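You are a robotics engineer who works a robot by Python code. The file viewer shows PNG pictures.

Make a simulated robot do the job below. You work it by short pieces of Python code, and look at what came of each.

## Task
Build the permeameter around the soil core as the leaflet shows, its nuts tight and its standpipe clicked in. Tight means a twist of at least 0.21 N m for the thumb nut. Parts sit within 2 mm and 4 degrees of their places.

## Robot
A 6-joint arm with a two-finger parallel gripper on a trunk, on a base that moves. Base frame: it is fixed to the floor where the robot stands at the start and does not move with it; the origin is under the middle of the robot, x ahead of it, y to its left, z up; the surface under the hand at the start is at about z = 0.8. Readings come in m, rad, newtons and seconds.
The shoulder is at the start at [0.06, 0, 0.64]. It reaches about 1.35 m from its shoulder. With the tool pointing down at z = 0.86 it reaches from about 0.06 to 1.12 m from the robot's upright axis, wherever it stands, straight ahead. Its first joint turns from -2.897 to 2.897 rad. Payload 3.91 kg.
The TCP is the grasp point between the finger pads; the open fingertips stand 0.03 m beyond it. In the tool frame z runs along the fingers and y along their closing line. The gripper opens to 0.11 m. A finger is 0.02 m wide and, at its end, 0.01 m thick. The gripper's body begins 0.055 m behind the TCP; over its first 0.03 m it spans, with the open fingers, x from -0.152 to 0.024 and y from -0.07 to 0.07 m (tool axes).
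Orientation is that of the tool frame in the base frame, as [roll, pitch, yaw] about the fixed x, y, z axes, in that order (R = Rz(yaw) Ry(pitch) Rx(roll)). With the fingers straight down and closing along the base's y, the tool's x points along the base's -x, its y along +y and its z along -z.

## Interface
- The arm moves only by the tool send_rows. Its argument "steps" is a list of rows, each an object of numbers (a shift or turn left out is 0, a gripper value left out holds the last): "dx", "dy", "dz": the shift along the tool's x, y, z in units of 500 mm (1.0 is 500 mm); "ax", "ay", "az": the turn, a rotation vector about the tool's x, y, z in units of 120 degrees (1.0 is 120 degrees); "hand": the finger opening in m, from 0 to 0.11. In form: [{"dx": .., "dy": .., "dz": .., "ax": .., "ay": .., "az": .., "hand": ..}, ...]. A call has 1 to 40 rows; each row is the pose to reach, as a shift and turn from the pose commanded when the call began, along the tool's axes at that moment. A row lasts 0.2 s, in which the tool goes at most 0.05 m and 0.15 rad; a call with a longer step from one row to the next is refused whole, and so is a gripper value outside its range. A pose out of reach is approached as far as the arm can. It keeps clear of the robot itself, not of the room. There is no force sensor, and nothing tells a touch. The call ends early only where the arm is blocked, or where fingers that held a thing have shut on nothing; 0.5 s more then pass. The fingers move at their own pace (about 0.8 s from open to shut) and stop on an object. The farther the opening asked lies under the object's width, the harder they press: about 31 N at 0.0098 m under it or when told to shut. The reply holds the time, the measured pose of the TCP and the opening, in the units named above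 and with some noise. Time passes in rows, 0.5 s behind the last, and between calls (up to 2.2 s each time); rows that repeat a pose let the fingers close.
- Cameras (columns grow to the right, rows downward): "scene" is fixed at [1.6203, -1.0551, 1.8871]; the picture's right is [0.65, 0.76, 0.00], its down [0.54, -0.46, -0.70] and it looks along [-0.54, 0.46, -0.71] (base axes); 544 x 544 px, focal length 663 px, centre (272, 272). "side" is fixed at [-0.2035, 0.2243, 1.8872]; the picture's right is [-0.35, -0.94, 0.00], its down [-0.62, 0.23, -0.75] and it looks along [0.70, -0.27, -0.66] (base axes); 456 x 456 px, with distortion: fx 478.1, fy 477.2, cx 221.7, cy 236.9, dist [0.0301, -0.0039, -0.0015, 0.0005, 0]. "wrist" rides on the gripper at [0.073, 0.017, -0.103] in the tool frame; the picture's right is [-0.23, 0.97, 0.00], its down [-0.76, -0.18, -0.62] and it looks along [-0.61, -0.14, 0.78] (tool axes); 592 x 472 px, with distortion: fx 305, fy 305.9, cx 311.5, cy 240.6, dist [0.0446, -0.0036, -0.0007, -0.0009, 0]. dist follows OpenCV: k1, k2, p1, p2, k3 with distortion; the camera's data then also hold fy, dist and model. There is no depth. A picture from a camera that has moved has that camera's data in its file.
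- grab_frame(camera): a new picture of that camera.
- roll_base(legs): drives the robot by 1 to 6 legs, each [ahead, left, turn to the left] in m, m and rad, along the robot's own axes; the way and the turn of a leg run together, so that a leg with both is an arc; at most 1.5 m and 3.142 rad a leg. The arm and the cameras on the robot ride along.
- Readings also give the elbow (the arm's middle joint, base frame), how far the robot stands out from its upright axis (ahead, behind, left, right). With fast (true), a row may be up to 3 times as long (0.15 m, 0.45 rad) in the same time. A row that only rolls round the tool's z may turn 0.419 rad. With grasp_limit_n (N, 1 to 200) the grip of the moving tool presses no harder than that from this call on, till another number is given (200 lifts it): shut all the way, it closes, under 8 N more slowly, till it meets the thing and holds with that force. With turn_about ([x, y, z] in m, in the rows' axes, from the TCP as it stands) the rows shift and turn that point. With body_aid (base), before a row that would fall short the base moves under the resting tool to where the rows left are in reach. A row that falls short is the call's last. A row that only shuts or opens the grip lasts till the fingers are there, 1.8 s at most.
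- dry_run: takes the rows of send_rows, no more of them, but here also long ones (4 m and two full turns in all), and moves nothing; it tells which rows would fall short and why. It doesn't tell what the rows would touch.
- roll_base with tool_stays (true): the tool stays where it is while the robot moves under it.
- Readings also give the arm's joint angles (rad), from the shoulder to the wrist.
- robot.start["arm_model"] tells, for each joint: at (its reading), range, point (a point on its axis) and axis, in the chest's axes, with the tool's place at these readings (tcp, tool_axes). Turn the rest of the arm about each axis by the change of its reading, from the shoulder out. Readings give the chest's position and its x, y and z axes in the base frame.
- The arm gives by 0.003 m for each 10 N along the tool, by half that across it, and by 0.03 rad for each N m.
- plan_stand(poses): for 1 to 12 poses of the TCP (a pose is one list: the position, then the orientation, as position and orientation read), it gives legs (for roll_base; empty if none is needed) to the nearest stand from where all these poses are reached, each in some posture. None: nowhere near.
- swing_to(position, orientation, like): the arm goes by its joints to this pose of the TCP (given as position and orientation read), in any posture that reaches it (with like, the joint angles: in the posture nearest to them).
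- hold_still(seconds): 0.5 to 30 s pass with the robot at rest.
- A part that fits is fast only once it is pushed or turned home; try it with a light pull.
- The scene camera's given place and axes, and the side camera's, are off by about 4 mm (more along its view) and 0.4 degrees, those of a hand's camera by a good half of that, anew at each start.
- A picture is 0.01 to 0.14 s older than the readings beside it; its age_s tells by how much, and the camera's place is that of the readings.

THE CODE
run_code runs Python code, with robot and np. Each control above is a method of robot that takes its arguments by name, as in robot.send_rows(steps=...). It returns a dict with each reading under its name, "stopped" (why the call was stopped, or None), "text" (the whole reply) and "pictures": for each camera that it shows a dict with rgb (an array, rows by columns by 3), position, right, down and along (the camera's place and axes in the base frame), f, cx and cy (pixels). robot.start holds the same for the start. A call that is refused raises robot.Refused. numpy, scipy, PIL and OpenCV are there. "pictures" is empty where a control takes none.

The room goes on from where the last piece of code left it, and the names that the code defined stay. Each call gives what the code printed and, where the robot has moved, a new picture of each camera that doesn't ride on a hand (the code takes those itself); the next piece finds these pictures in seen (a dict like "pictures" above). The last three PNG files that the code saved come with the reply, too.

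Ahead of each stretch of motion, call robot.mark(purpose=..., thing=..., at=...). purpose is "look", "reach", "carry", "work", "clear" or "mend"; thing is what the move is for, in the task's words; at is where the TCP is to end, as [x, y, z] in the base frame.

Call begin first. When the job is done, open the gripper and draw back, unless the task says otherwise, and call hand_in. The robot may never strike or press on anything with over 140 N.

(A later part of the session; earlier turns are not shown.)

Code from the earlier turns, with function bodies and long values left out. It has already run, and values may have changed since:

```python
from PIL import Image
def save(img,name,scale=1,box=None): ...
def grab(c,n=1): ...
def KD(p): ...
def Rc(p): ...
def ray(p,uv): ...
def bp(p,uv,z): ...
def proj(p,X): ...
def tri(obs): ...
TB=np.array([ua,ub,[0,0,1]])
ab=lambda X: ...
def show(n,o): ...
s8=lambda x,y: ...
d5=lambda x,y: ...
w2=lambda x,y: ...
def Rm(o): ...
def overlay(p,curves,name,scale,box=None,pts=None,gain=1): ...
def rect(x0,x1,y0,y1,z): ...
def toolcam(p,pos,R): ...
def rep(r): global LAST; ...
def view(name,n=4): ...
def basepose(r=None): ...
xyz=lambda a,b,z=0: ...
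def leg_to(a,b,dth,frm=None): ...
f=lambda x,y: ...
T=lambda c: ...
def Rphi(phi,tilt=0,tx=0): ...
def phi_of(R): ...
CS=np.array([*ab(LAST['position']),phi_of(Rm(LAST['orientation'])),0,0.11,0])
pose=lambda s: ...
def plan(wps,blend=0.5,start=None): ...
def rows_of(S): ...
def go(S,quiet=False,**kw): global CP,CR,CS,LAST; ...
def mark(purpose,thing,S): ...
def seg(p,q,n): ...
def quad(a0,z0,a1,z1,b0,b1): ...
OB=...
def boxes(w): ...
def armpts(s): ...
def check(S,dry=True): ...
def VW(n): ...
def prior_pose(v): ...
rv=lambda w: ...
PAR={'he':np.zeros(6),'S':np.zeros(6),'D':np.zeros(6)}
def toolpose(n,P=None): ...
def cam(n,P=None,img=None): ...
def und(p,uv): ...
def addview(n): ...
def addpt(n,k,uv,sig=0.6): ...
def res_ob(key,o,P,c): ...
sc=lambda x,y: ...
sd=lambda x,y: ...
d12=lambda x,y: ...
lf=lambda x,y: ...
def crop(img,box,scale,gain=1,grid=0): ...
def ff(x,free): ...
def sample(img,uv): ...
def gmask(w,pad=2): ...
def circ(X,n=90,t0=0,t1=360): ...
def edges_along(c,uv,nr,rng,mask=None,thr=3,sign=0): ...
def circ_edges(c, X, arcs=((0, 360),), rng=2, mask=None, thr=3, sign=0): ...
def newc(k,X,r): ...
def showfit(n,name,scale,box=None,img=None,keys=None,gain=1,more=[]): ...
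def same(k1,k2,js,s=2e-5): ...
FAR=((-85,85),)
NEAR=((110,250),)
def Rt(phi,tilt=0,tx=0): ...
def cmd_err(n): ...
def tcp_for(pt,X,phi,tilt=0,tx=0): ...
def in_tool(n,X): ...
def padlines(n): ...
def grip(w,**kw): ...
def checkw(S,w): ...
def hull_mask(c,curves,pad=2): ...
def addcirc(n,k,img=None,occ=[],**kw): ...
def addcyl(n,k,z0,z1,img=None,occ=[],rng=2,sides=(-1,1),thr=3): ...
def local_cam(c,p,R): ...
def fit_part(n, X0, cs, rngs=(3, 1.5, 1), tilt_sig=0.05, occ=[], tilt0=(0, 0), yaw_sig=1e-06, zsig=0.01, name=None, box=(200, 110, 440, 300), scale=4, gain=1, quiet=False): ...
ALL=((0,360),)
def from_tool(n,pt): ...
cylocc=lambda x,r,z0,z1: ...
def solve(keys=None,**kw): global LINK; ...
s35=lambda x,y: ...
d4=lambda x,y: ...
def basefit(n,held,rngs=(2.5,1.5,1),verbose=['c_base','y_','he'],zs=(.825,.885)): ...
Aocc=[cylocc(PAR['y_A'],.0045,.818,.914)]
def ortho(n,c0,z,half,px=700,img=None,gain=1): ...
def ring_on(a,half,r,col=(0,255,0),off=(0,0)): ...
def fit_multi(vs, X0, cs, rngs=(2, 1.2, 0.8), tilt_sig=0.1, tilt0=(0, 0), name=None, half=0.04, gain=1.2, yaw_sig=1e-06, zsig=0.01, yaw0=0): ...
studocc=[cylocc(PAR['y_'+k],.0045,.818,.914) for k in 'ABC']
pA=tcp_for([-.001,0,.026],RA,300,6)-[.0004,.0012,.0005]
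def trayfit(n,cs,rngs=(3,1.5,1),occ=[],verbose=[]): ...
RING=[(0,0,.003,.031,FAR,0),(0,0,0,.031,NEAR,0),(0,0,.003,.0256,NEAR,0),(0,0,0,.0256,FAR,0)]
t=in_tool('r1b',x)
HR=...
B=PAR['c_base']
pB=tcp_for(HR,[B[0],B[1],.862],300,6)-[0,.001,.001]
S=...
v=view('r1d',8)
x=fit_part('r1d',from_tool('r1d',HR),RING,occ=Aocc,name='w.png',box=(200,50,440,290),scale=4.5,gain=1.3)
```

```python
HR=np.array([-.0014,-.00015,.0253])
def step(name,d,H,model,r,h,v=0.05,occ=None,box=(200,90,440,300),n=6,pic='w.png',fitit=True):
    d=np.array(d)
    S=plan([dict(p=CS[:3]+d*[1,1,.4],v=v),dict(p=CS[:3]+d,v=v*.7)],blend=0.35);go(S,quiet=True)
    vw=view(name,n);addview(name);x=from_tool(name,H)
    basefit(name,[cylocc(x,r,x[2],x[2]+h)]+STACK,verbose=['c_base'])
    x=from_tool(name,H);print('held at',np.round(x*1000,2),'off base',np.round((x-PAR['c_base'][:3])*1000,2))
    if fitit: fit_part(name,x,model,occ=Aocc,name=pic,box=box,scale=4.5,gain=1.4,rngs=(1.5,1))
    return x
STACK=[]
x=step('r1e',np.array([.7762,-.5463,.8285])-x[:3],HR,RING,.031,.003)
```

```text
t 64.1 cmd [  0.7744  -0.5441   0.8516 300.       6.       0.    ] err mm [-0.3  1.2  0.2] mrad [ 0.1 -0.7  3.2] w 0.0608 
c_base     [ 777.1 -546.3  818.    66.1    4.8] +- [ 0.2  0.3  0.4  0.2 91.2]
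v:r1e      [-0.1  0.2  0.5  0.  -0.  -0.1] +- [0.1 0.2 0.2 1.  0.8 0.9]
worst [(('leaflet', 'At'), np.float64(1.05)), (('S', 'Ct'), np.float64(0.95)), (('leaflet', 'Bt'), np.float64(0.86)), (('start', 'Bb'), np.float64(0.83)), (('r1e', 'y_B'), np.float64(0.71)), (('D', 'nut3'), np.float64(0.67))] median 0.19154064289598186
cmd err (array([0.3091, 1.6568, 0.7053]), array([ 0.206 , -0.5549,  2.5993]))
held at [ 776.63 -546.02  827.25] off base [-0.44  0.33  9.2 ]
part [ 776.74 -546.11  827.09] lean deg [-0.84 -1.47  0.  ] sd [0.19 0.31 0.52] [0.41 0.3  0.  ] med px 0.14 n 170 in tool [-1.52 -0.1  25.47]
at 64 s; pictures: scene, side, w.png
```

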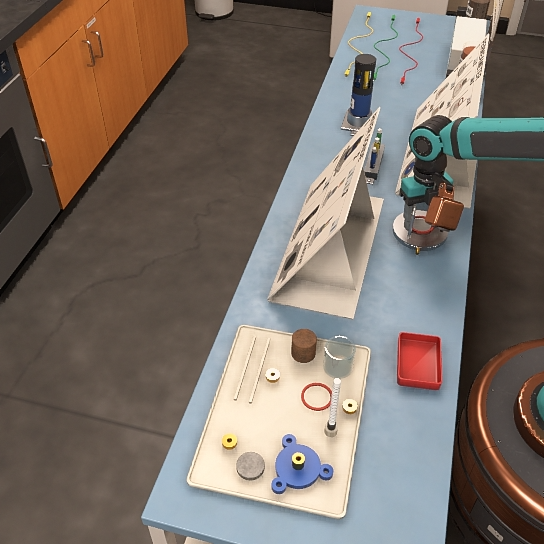

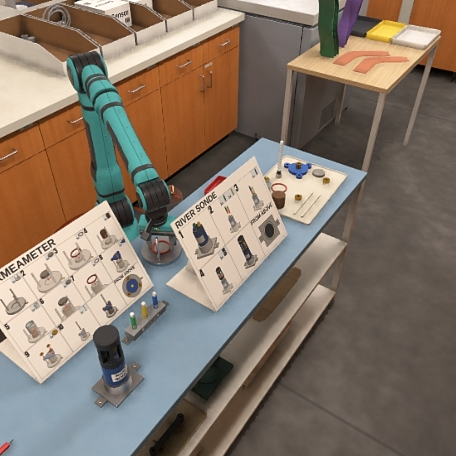

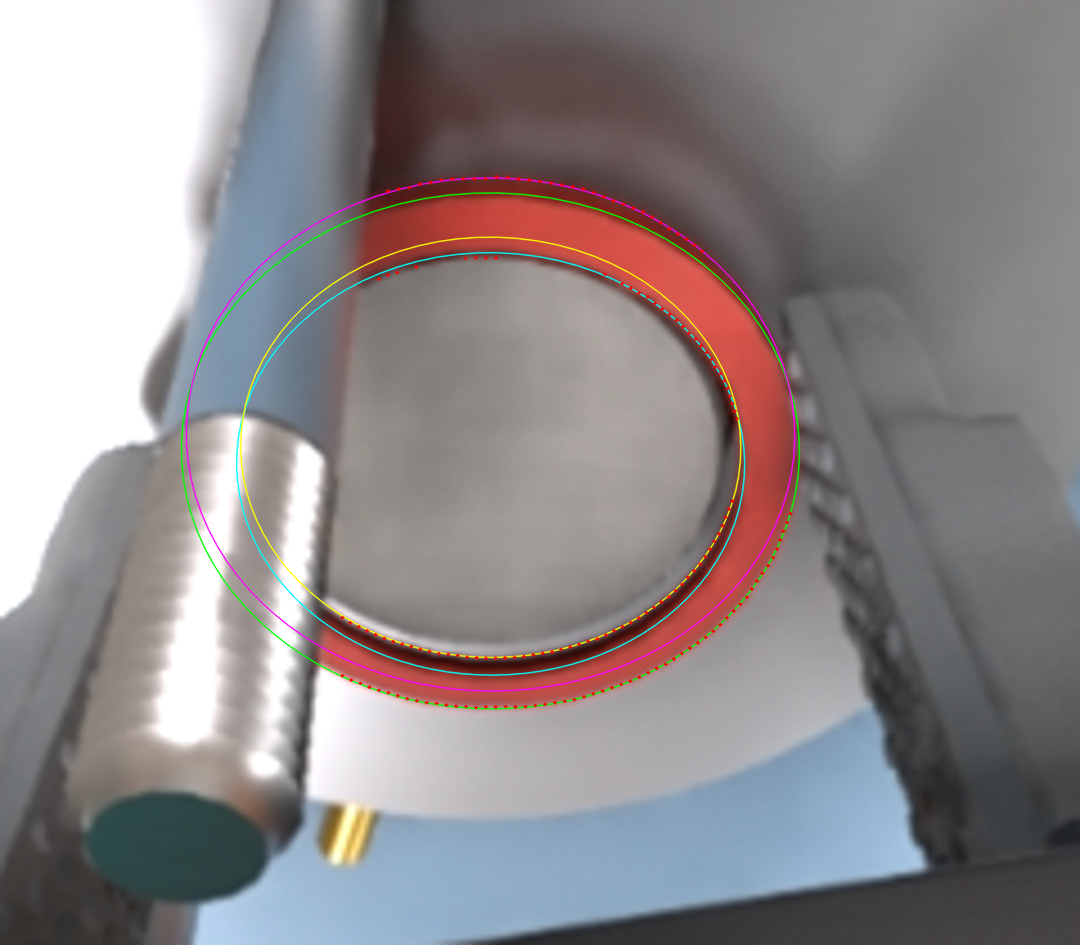

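```python
x=step('r1f',[-.0003,-.0003,-.0062],HR,RING,.031,.003,v=0.015,n=10)
save(np.clip(VW('r1f')['img']['rgb']*1.5,0,255),'w.png',7,(230,110,400,270))
```

```text
t 65.2 cmd [  0.7741  -0.5444   0.8454 300.       6.       0.    ] err mm [0.2 0.8 1.9] mrad [ 0.1 -0.7  3.2] w 0.0608 
c_base     [ 777.  -546.3  818.    66.1   -3.5] +- [ 0.2  0.3  0.4  0.2 90.8]
v:r1f      [ 0.3 -0.2  0.2 -0.1 -0.5  0.1] +- [0.1 0.2 0.2 1.  0.8 0.9]
worst [(('leaflet', 'At'), np.float64(1.05)), (('S', 'Ct'), np.float64(0.95)), (('leaflet', 'Bt'), np.float64(0.86)), (('start', 'Bb'), np.float64(0.83)), (('r1e', 'y_B'), np.float64(0.71)), (('D', 'nut3'), np.float64(0.66))] median 0.1914274690679069
cmd err (array([0.6313, 1.1968, 2.1339]), array([ 0.1784, -0.0374,  3.1456]))
held at [ 776.64 -546.78  822.47] off base [-0.4  -0.43  4.49]
part [ 777.51 -547.6   821.33] lean deg [-1.14 -0.44 -0.  ] sd [0.29 0.45 0.74] [0.58 0.31 0.  ] med px 0.17 n 124 in tool [-2.42  0.18 26.56]
at 65 s; pictures: scene, side, w.png
```

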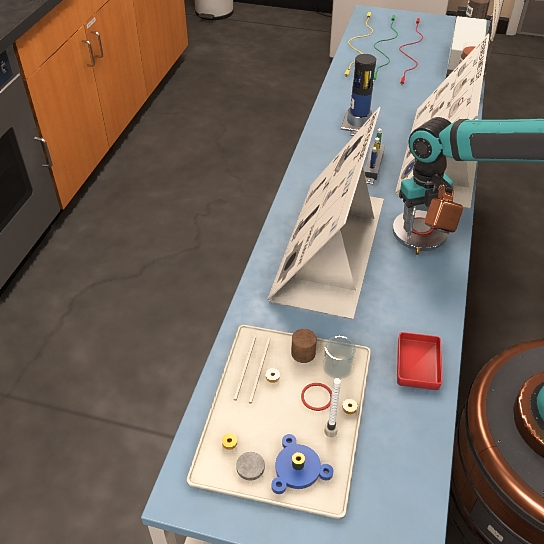

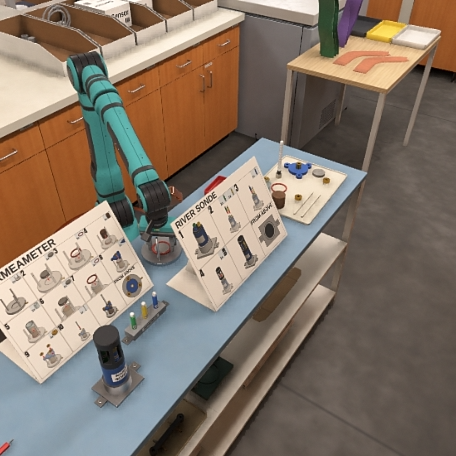

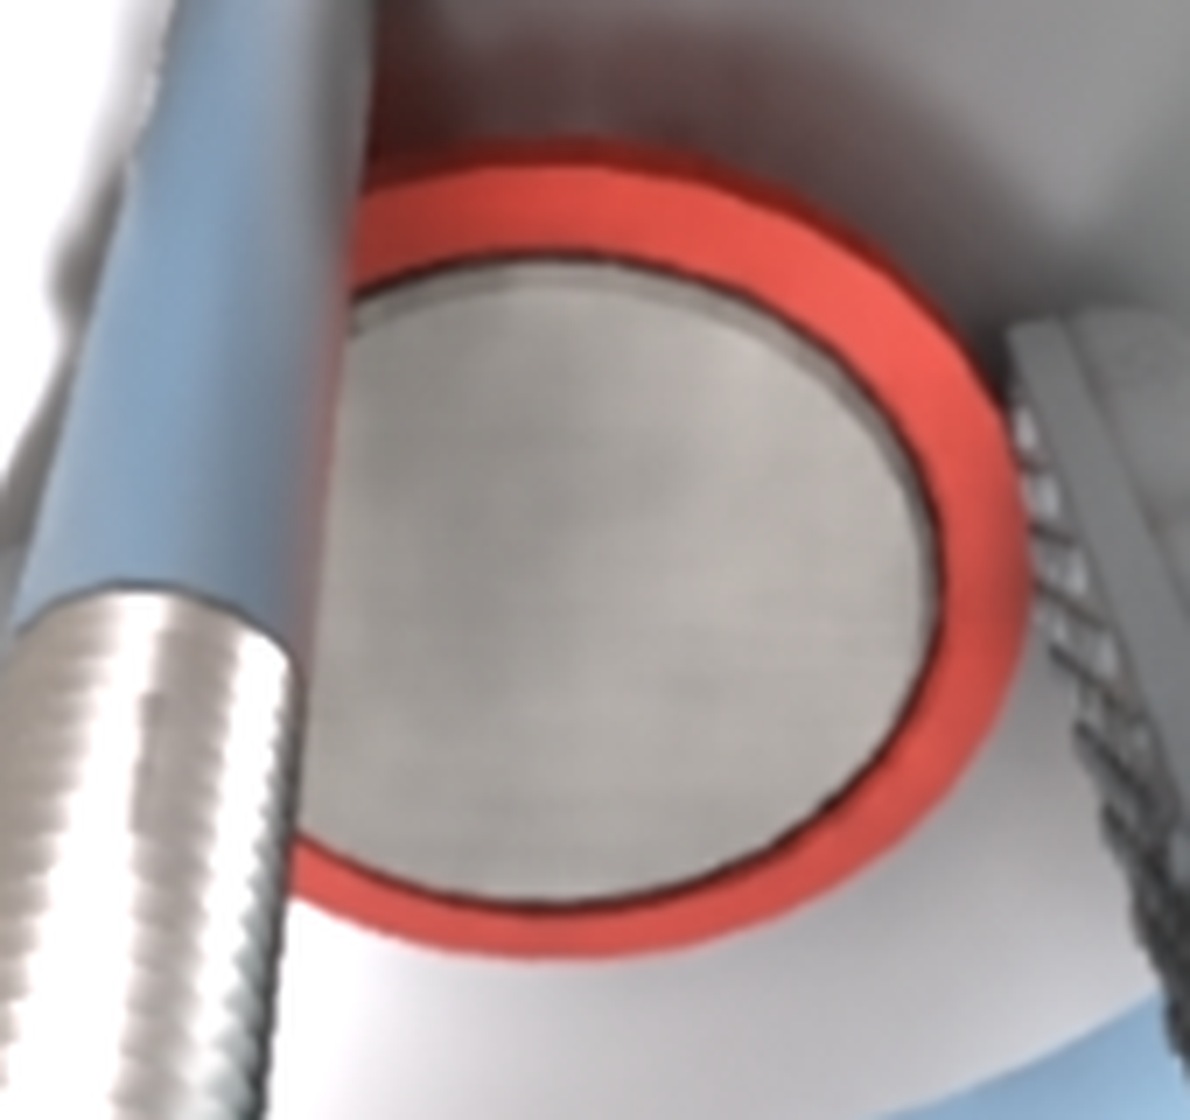

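```python
STOP=[(0,0,.0095,.0249,ALL,-1)]
xs_=fit_part('r1f',[.776,-.5462,.8162],STOP,occ=Aocc,rngs=(2,1,.8))
x=step('r1g',[.0011,.0003,-.0022],HR,RING,.031,.003,v=0.008,n=10,fitit=False)
xs_=fit_part('r1g',[.7765,-.5462,.8162],STOP,occ=Aocc,rngs=(2,1,.8),name='w2.png',box=(230,110,400,270),scale=5,gain=1.5)
save(np.clip(VW('r1g')['img']['rgb']*1.5,0,255),'w.png',7,(230,110,400,270))
```

```text
part [ 776.24 -546.54  816.31] lean deg [-0.4  -0.24 -0.  ] sd [0.38 0.69 0.94] [0.73 0.46 0.  ] med px 0.05 n 50 in tool [-0.35 -0.39 31.39]
t 66.1 cmd [  0.7752  -0.5441   0.8432 300.       6.       0.    ] err mm [0.4 1.6 4.6] mrad [2.6 0.9 2.2] w 0.0608 
c_base     [ 777.  -546.2  818.    66.1  -12.6] +- [ 0.2  0.3  0.4  0.2 90.4]
v:r1g      [ 0.5 -1.1  0.  -0.4  0.3 -0.3] +- [0.1 0.2 0.2 1.  0.8 0.9]
worst [(('leaflet', 'At'), np.float64(1.04)), (('S', 'Ct'), np.float64(0.96)), (('leaflet', 'Bt'), np.float64(0.87)), (('start', 'Bb'), np.float64(0.83)), (('r1e', 'y_B'), np.float64(0.71)), (('D', 'nut3'), np.float64(0.66))] median 0.19109545433644298
cmd err (array([-0.2398,  0.5717,  4.019 ]), array([1.9603, 1.3912, 2.4864]))
held at [ 776.84 -547.06  822.15] off base [-0.17 -0.82  4.2 ]
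part [ 776.43 -546.77  816.1 ] lean deg [-0.66 -0.26 -0.  ] sd [0.37 0.69 0.93] [0.74 0.46 0.  ] med px 0.10 n 51 in tool [-0.33 -0.36 31.27]
at 66 s; pictures: scene, side, w2.png, w.png
```

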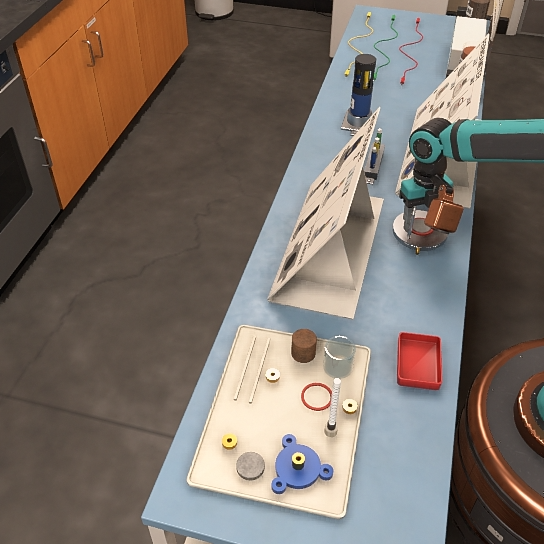

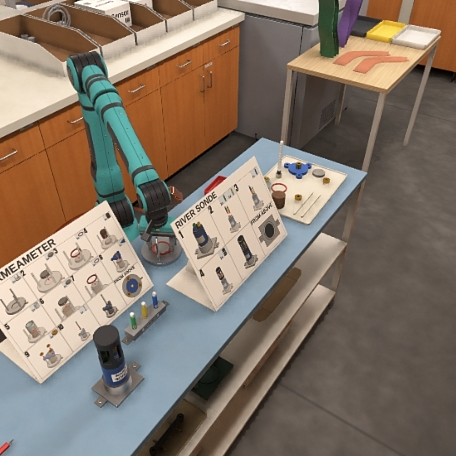

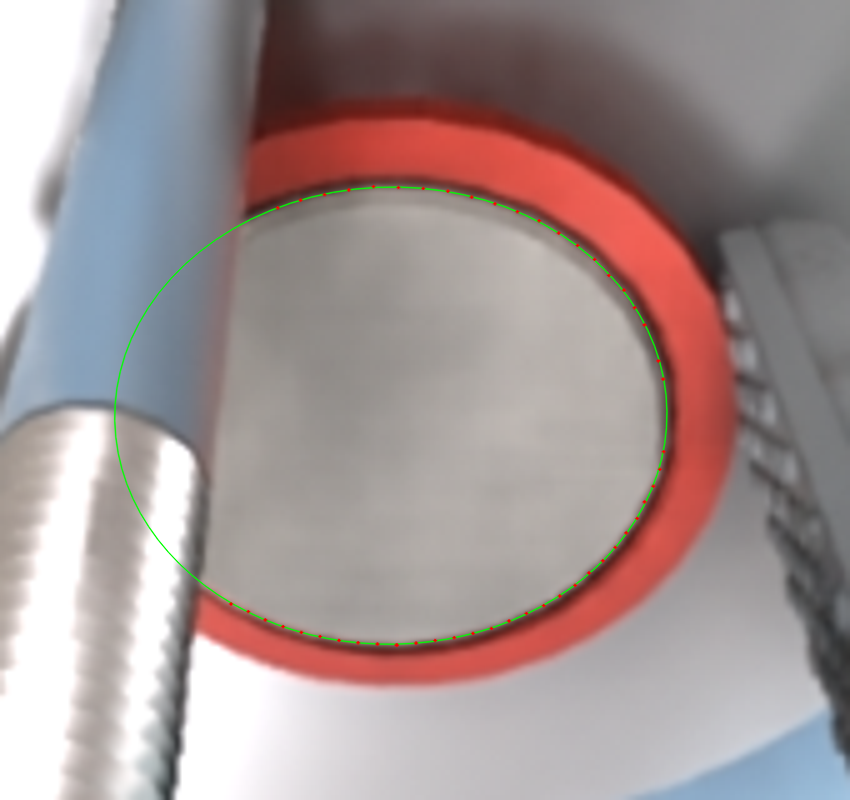

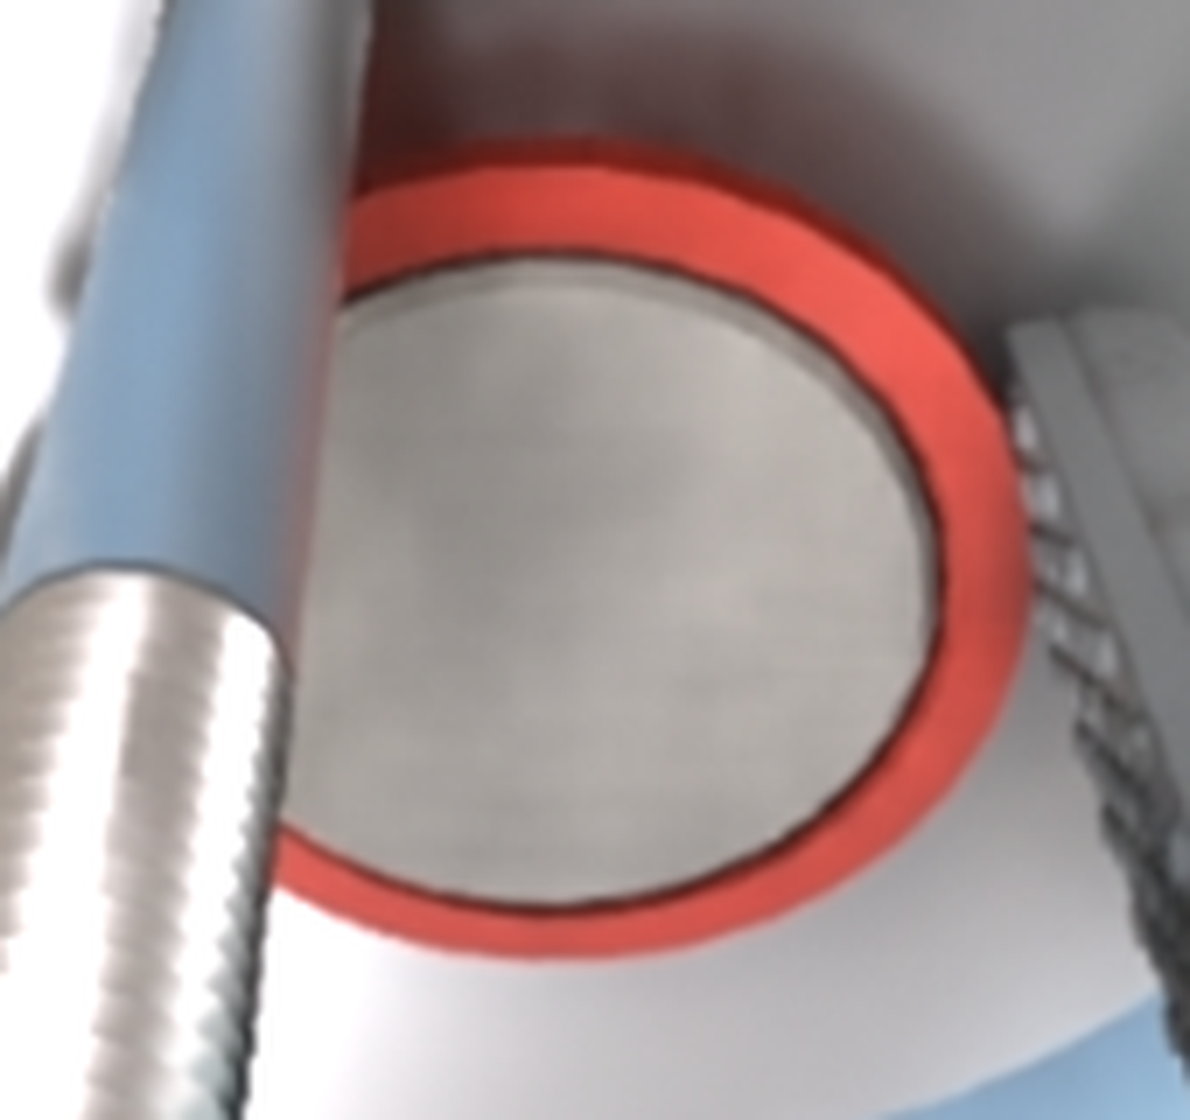

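```python
def release(w,dz_relief,up,thing,v=0.08,pre=2):
    S=np.array([CS.copy() for i in range(pre)]);S[:,2]+=dz_relief;S[:,5]=w
    S=np.r_[S,plan([dict(z=CS[2]+up,v=v)],blend=0.4,start=S[-1])]
    mark('clear',thing,S);return go(S,quiet=True)
release(.069,.003,.06,'lower O-ring',pre=3)
v=view('r1h',8);addview('r1h');v['S']=grab('scene',6)
basefit('r1h',[],verbose=['c_base']);B=PAR['c_base']
RING2=[(0,0,.003,.031,ALL,0),(0,0,.003,.0256,NEAR,0)]
x=fit_multi([('r1h',None,Aocc),('S',v['S'],studocc+[cylocc(B,.025,.82,.826)])],B,RING2,name='o.png',rngs=(2,1,.8))
```

```text
t 68.3 cmd [  0.7752  -0.5441   0.9032 300.       6.       0.069 ] err mm [0.8 1.  0.2] mrad [ 2.3 -0.5  4.3] w 0.0688 
c_base     [ 777.  -546.2  818.    66.1  -10.5] +- [ 0.2  0.3  0.4  0.2 89.9]
v:r1h      [-0.   0.   0.1  0.  -0.  -0.2] +- [0.1 0.2 0.2 1.  0.8 0.9]
worst [(('leaflet', 'At'), np.float64(1.04)), (('S', 'Ct'), np.float64(0.96)), (('leaflet', 'Bt'), np.float64(0.93)), (('start', 'Bb'), np.float64(0.83)), (('r1e', 'y_B'), np.float64(0.71)), (('D', 'nut3'), np.float64(0.66))] median 0.18946234091615177
cmd err (array([0.4171, 1.2888, 0.522 ]), array([1.6761, 0.6386, 3.5218]))
part [ 776.82 -546.63  818.71] off base [-0.18 -0.4   0.75] lean [-1.87  0.12  0.  ] sd [0.12 0.22 0.47] [0.49 0.45 0.  ] med px 0.11 n 96 cost 6.4
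at 68 s; pictures: scene, side, o.png
```

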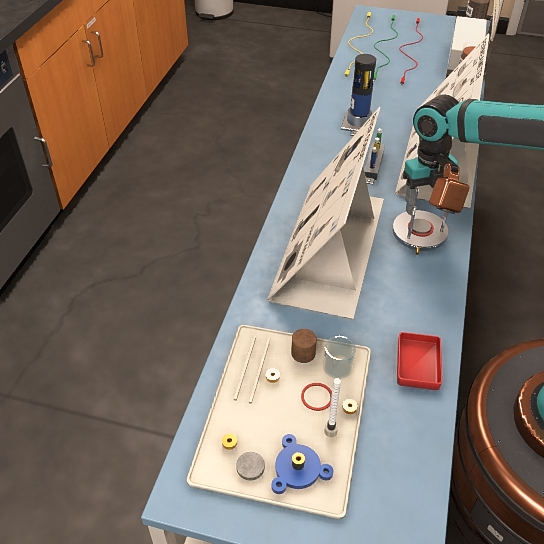

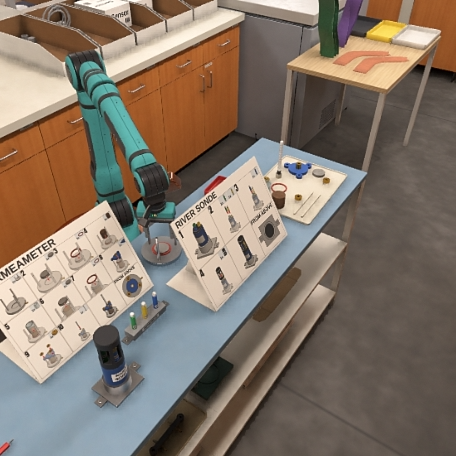

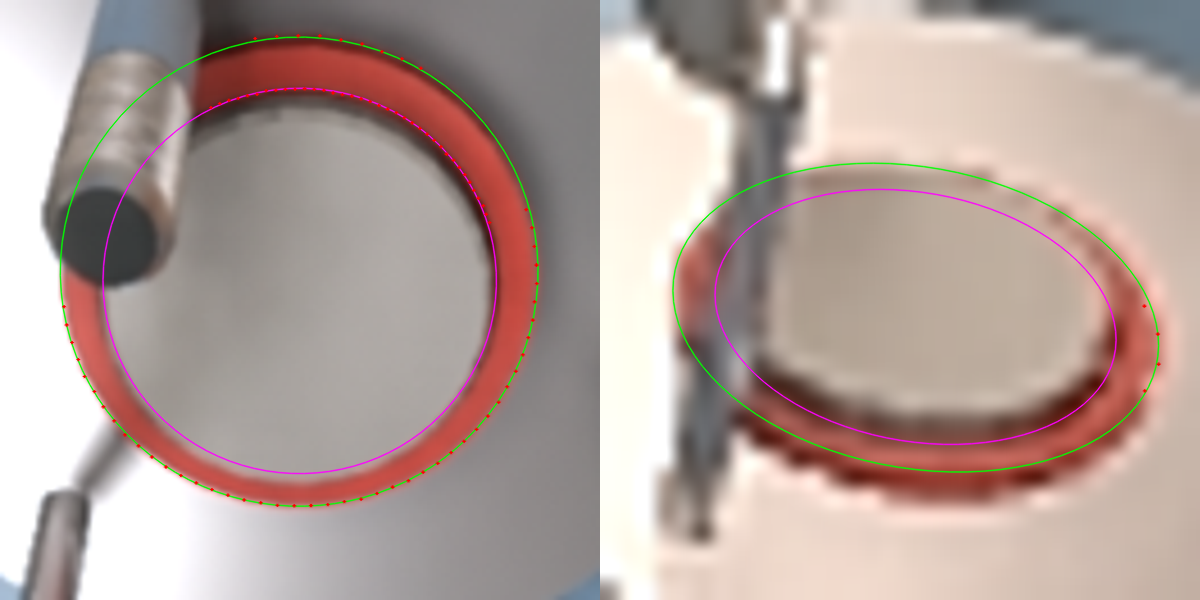

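```python
x=fit_multi([('r1h',None,Aocc)],B,[(0,0,.003,.031,FAR,0),(0,0,.003,.0256,NEAR,0)],rngs=(2,1,.8),tilt_sig=1e-4)
X,e=tri([(cam('S'),sc(765,168)),(cam('drive3'),(283/2.5,415/2.5)),(cam('drive4'),(1036/2.5,102/2.5))]);print(X,e)
newc('c_cyo',X,.031);newc('c_cyi',X,.026);newc('b_cyo',[X[0],X[1],.809],.031);newc('b_cyi',[X[0],X[1],.809],.026)
ks=['c_cyo','c_cyi','b_cyo','b_cyi','c_core']
a=showfit('drive4',None,7,(360,0,460,145),keys=ks);b=showfit('drive3',None,7,(80,100,180,245),keys=ks)
Image.fromarray(np.hstack([a,b])).save('o.png')
showfit('S','c.png',12,(285,322,365,382),keys=ks);
```

```text
part [ 776.48 -545.8   820.54] off base [-0.52  0.43  2.58] lean [-0.  0.  0.] sd [0.08 0.1  0.22] [0.01 0.01 0.  ] med px 0.18 n 109 cost 8.7
[ 0.6571 -0.9957  0.8683] [array([0.7, 0.4]), array([-0.5, -0. ]), array([-0.3,  2.1])]
at 68 s; pictures: o.png, c.png
```

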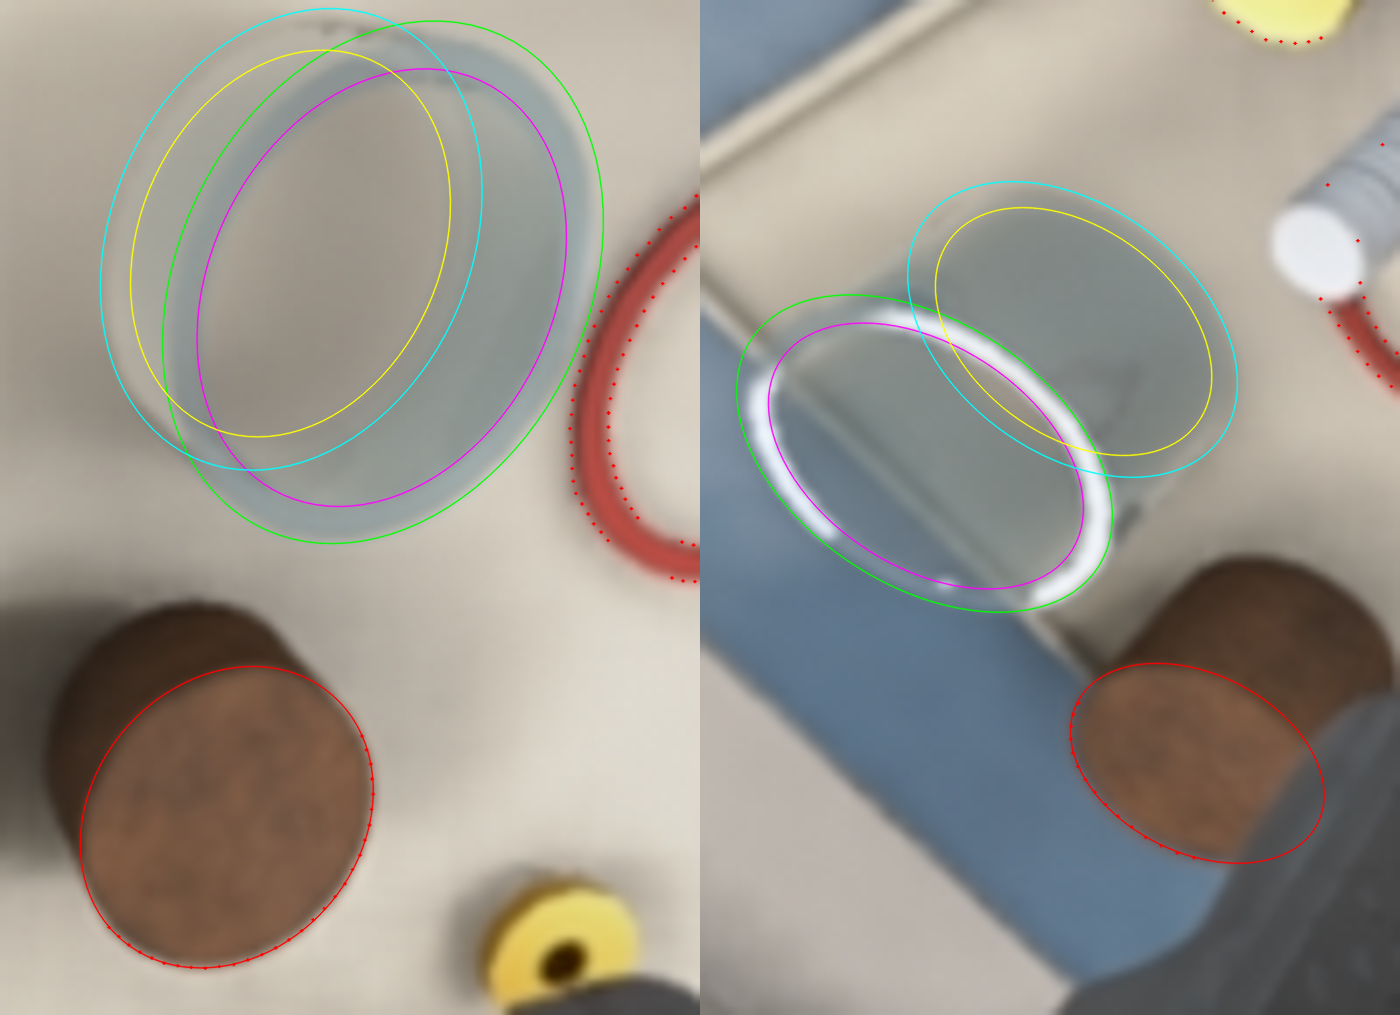

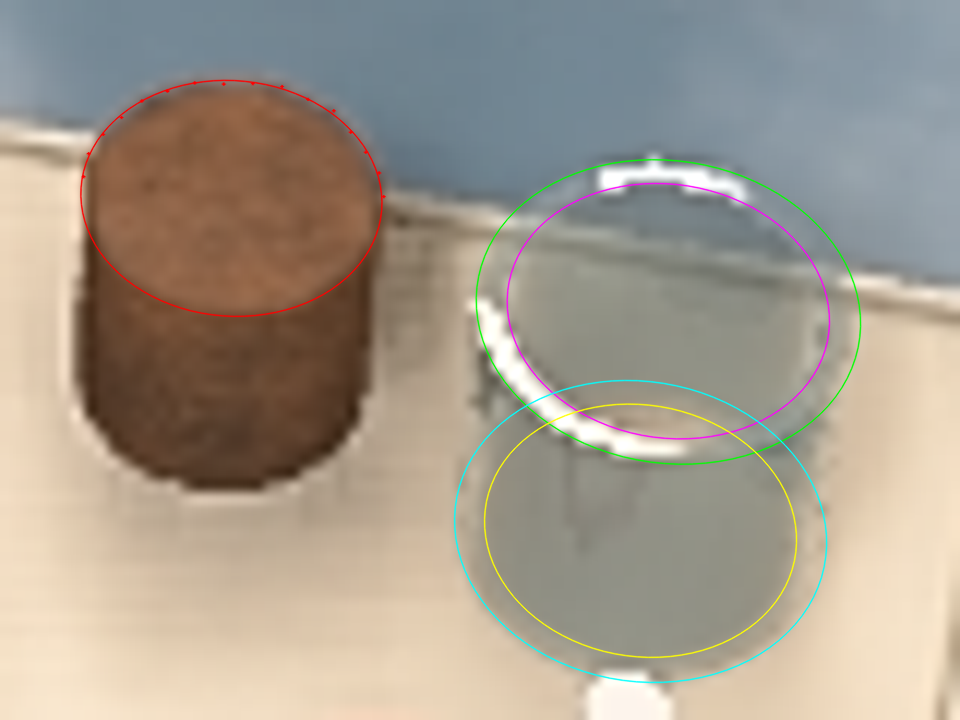

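```python
v=VW('r1h');v['S']=grab('scene',20);v['D']=grab('side',20);v['img']['rgb']=grab('wrist',20)['rgb']
def red(im):
    a=im['rgb'];g=(a[...,0]-a[...,1]);return {'rgb':np.repeat(g[...,None],3,2)*1.5}
flat=[circ([.7767,-.5465,B[2]+.003,.031]),circ([.7767,-.5465,B[2]+.003,.0256]),circ([.7767,-.5465,B[2],.031]),circ([.7763,-.5465,B[2]+.008,.0249]),circ(B)]
a=overlay(cam('S',img=v['S']),flat,None,20,(400,214,440,246));b=overlay(cam('D',img=v['D']),flat,None,20,(145,234,177,266))
a2=overlay(cam('S',img=red(v['S'])),flat[:3],None,20,(400,214,440,246));b2=overlay(cam('D',img=red(v['D'])),flat[:3],None,20,(145,234,177,266))
Image.fromarray(np.vstack([np.hstack([a,b]),np.hstack([a2,b2])])).save('o.png')
overlay(cam('r1h'),[c[:22] for c in flat[:4]]+[c[45:70] for c in flat[:4]],'w.png',8,(245,70,380,200),gain=1.5);
```

```text
at 68 s; pictures: o.png, w.png
```

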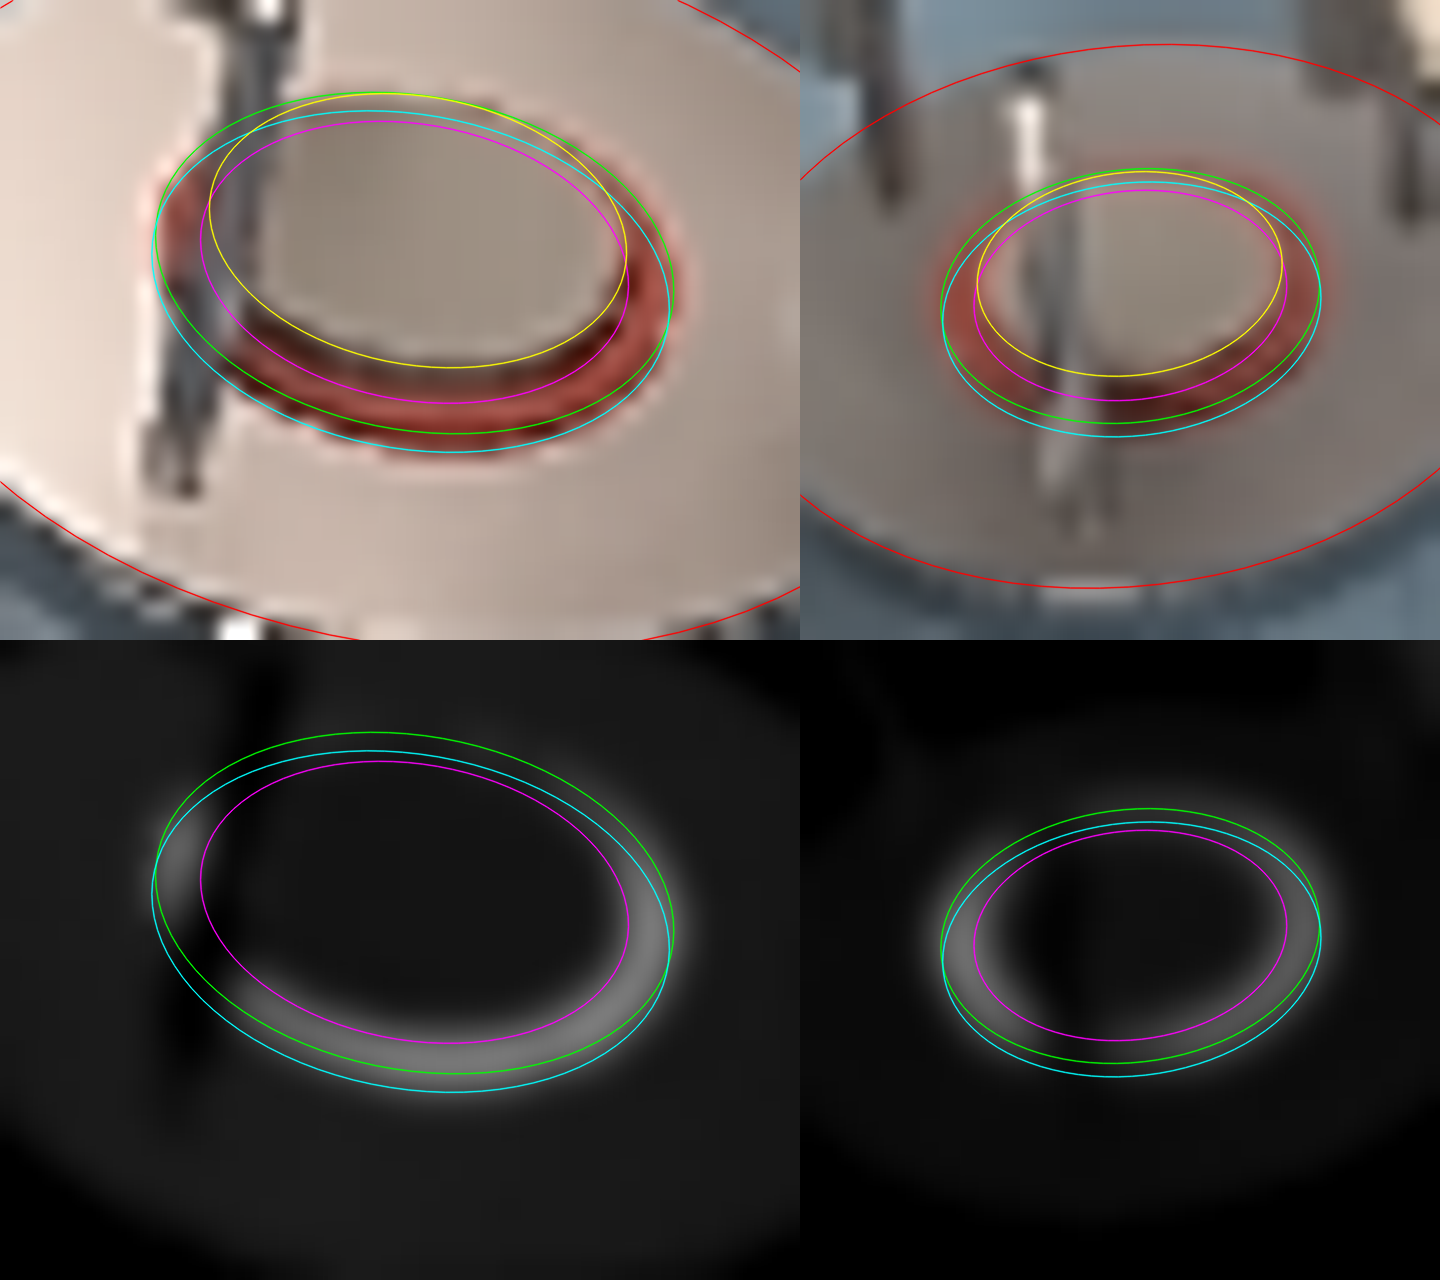

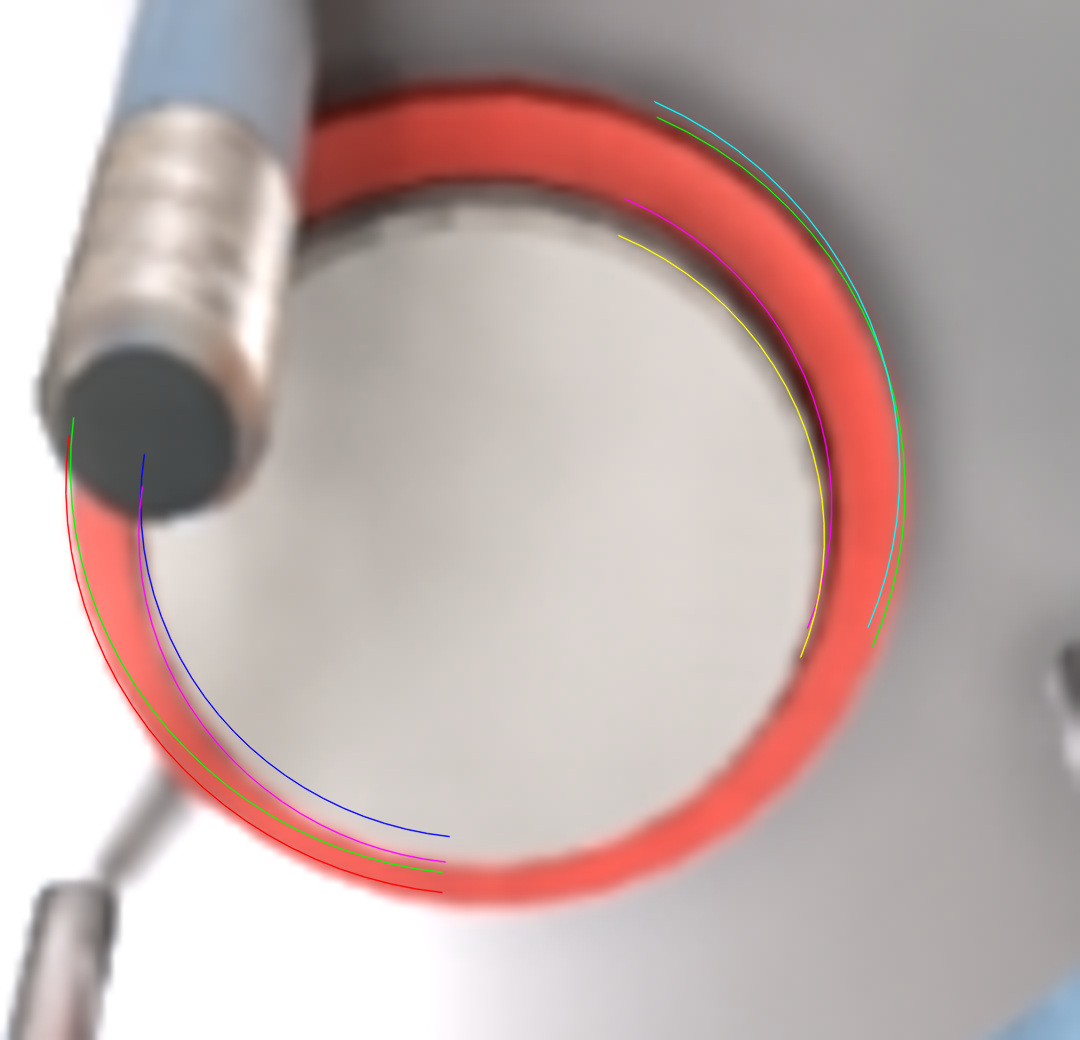

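```python
CY=np.array([.6563,-.9957,.868]);CO=PAR['c_core'][:3].copy()
OB['tall']=(circ([*CY,.0305],40),0.0005)
pC=np.array([CO[0],CO[1]-.0014,.8565])
S=plan([dict(z=0.972,v=0.16),dict(T=0.1),dict(p=(0.785,-0.96,0.975),tilt=2,phi=304,hand=0.066),dict(p=(0.66,-1.01,0.97),tilt=0,phi=308,hand=.064),dict(p=pC+[0,-.002,.1],phi=310),dict(p=pC+[0,0,.04],v=0.15)]);check(S)
S2_=S[-1:].copy();S2_[:,2]-=.04;check(S2_,dry=False)
```

```text
22 rows {'L2': (0.033, 'cam', 21), 'L1': (0.042, 'cam', 0), 'pipe': (0.02, 'cop', 20), 'studs': (0.009, 'fing+', 0), 'tall': (0.017, 'fing+', 21)} maxL 0.842 j6 [-146. -101.] every row is in reach
1 rows {'L2': (0.021, 'cam', 0), 'L1': (0.397, 'forearm', 0), 'pipe': (0.02, 'cop', 0), 'studs': (0.337, 'forearm', 0), 'tall': (0.017, 'fing+', 0)} maxL 0.798 j6 [-110. -110.]
at 68 s; pictures: scene, side
```

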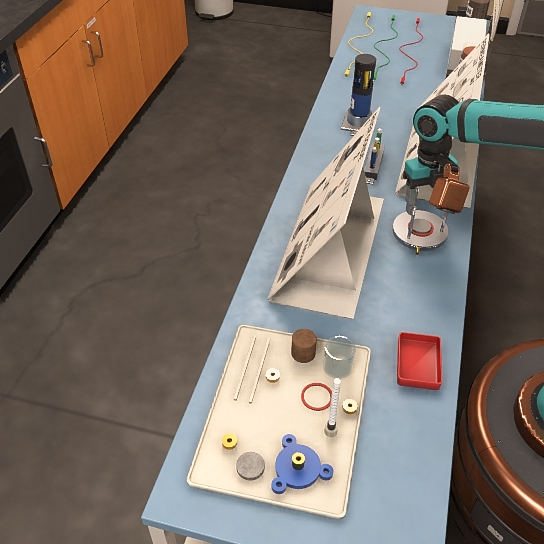

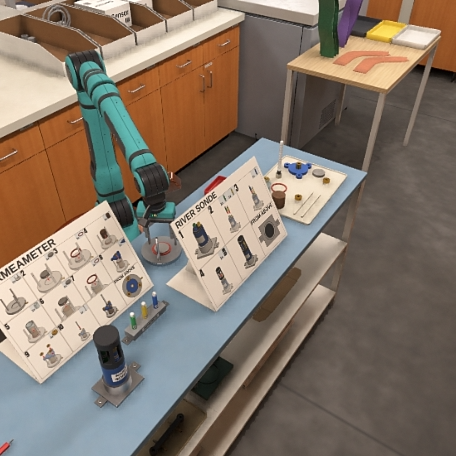

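```python
S=plan([dict(z=0.972,v=0.16),dict(T=0.1),dict(p=(0.785,-0.96,0.975),tilt=2,phi=310,hand=0.066),dict(p=(0.66,-1.01,0.97),tilt=0,phi=317,hand=.065),dict(p=pC+[0,-.002,.1],phi=320),dict(p=pC+[0,0,.04],v=0.15)]);check(S)
robot.mark(purpose='reach',thing='soil core',at=(pC@TB).tolist());go(S)
v=view('c1a',8);addview('c1a')
newc('b_core',[CO[0],CO[1],.809],.025);same('c_core','b_core',(0,1,3))
trayfit('c1a',[('c_core',ALL),('b_core',NEAR),('c_rBo',FAR),('b_rBo',NEAR),('c_nut1',FAR)])
print(in_tool('c1a',PAR['c_core']))
showfit('c1a','w.png',2.4,(0,0,592,342),more=[circ([*CY,.0305])]);
```

```text
22 rows {'L2': (0.039, 'cam', 16), 'L1': (0.042, 'cam', 0), 'pipe': (0.026, 'cop', 21), 'studs': (0.009, 'fing+', 0), 'tall': (0.024, 'fing+', 20)} maxL 0.842 j6 [-146. -107.] every row is in reach
t 73.7 cmd [  0.5822  -0.9829   0.8965 320.       0.       0.065 ] err mm [ 1.4  0.4 -1.2] mrad [ 1.3 -2.4 -3.9] w 0.066 [-0.211, 0.155, 0.0, 1.71, 0.0, 1.274, -2.094]
b_core     [ 582.4 -981.5  809.    24.9  -21.9] +- [  0.2   0.2   0.7   0.1 126.6]
b_rBo      [  630.6 -1077.7   808.4    31.1    -7.8] +- [ 0.2  0.2  0.3  0.1 74.5]
c_core     [ 582.4 -981.5  856.6   24.9   54.1] +- [ 0.2  0.2  0.4  0.1 94.4]
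c_nut1     [  537.  -1056.9   821.4    13.7    73.3] +- [  0.2   0.2   0.4   0.1 110.3]
c_rBo      [  630.6 -1077.7   811.3    31.1  -108.4] +- [ 0.2  0.2  0.3  0.1 69.6]
v:c1a      [-0.9 -0.  -0.2  0.2  0.5 -0.2] +- [0.2 0.2 0.3 0.9 0.9 0.8]
worst [(('leaflet', 'At'), np.float64(1.04)), (('leaflet', 'Bt'), np.float64(0.95)), (('S', 'Ct'), np.float64(0.95)), (('start', 'Bb'), np.float64(0.83)), (('r1e', 'y_B'), np.float64(0.71)), (('tool', 'f4'), np.float64(0.67))] median 0.18729399921324402
cmd err (array([ 0.3776, -0.0002, -0.9276]), array([ 0.5498, -1.6088, -3.5479]))
[0.0011 0.0009 0.039 ]
at 74 s; pictures: scene, side, w.png
```

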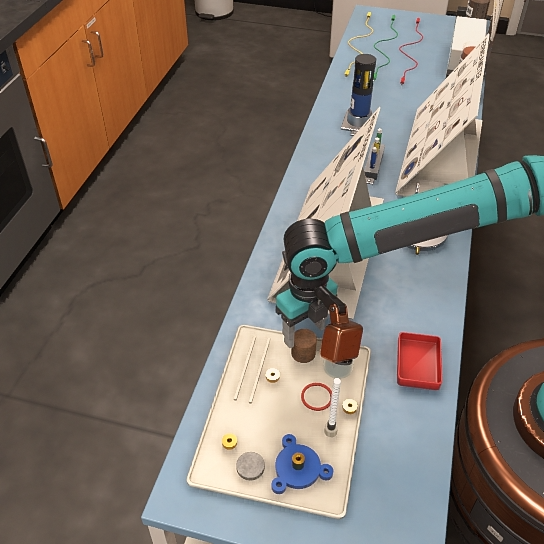

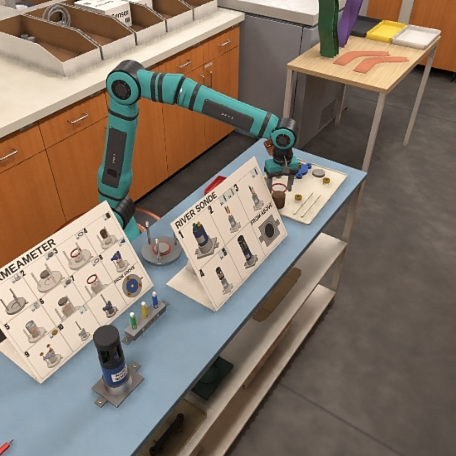

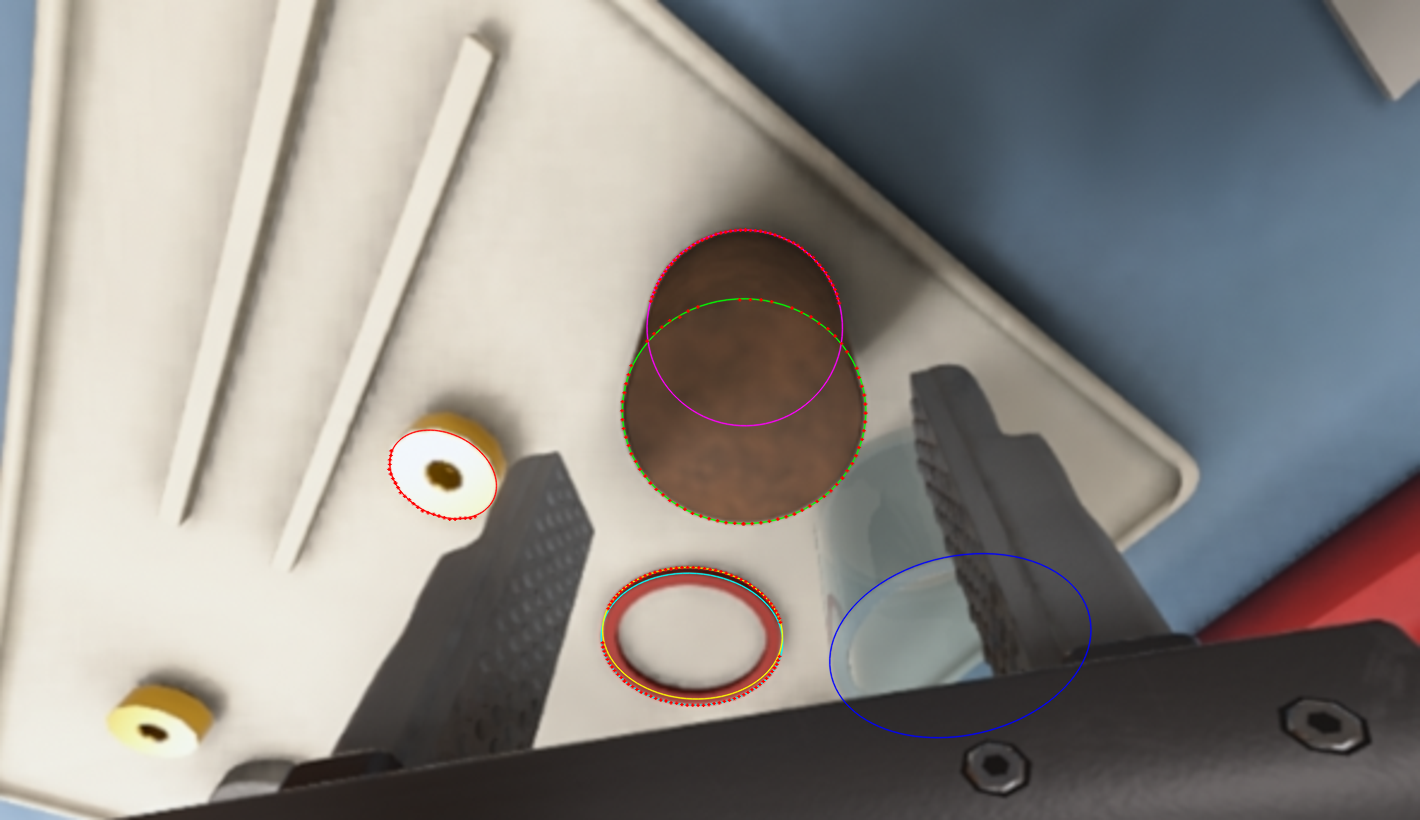

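```python
CORE=[(0,0,.0477,.0249,ALL,0),(0,0,0.0002,.0249,NEAR,0)]
S=plan([dict(p=CS[:3]+[-.0002,.0005,-.038],v=0.07)],blend=0.3);S=np.r_[S,S[-1:],S[-1:]];S[-1,5]=0;go(S,grasp_limit_n=7.8)
v=view('c1b',4);addview('c1b')
x=fit_part('c1b',PAR['b_core'],CORE,name='w.png',box=(200,110,440,320),gain=1.5);HC=in_tool('c1b',x)
B=PAR['c_base'];pB=tcp_for(HC,[B[0]-.0005,B[1],.87],300,0)-[0,.001,.001]
S=plan([dict(z=0.885,v=0.08),dict(p=(0.583,-0.995,0.955),v=.15),dict(p=(0.67,-1.015,0.985),v=.18),dict(p=(0.785,-0.97,0.988),phi=315,v=.18),dict(p=(pB[0],pB[1],.988),phi=300,v=.2),dict(T=0.3),dict(p=pB,v=0.1)],blend=0.6);checkw(S,.05)
```

```text
t 76.6 cmd [  0.582   -0.9824   0.8585 320.       0.       0.    ] err mm [1.  1.4 0.4] mrad [ 2.9 -3.7 -3.9] w 0.0501 [-0.209, 0.169, 0.0, 1.759, -0.002, 1.211, -2.094]
part [ 582.39 -981.5   808.74] lean deg [0.1  0.01 0.  ] sd [0.07 0.07 0.14] [0.1  0.13 0.  ] med px 0.09 n 112 in tool [-0.01 -0.25 50.23]
29 rows {'L2': (0.036, 'cam', 0), 'L1': (0.052, 'cam', 28), 'pipe': (0.022, 'cop', 3), 'studs': (0.01, 'fing+', 28), 'tall': (0.022, 'fing+', 3)} maxL 0.843 j6 [-145. -110.] every row is in reach
at 77 s; pictures: scene, side, w.png
```

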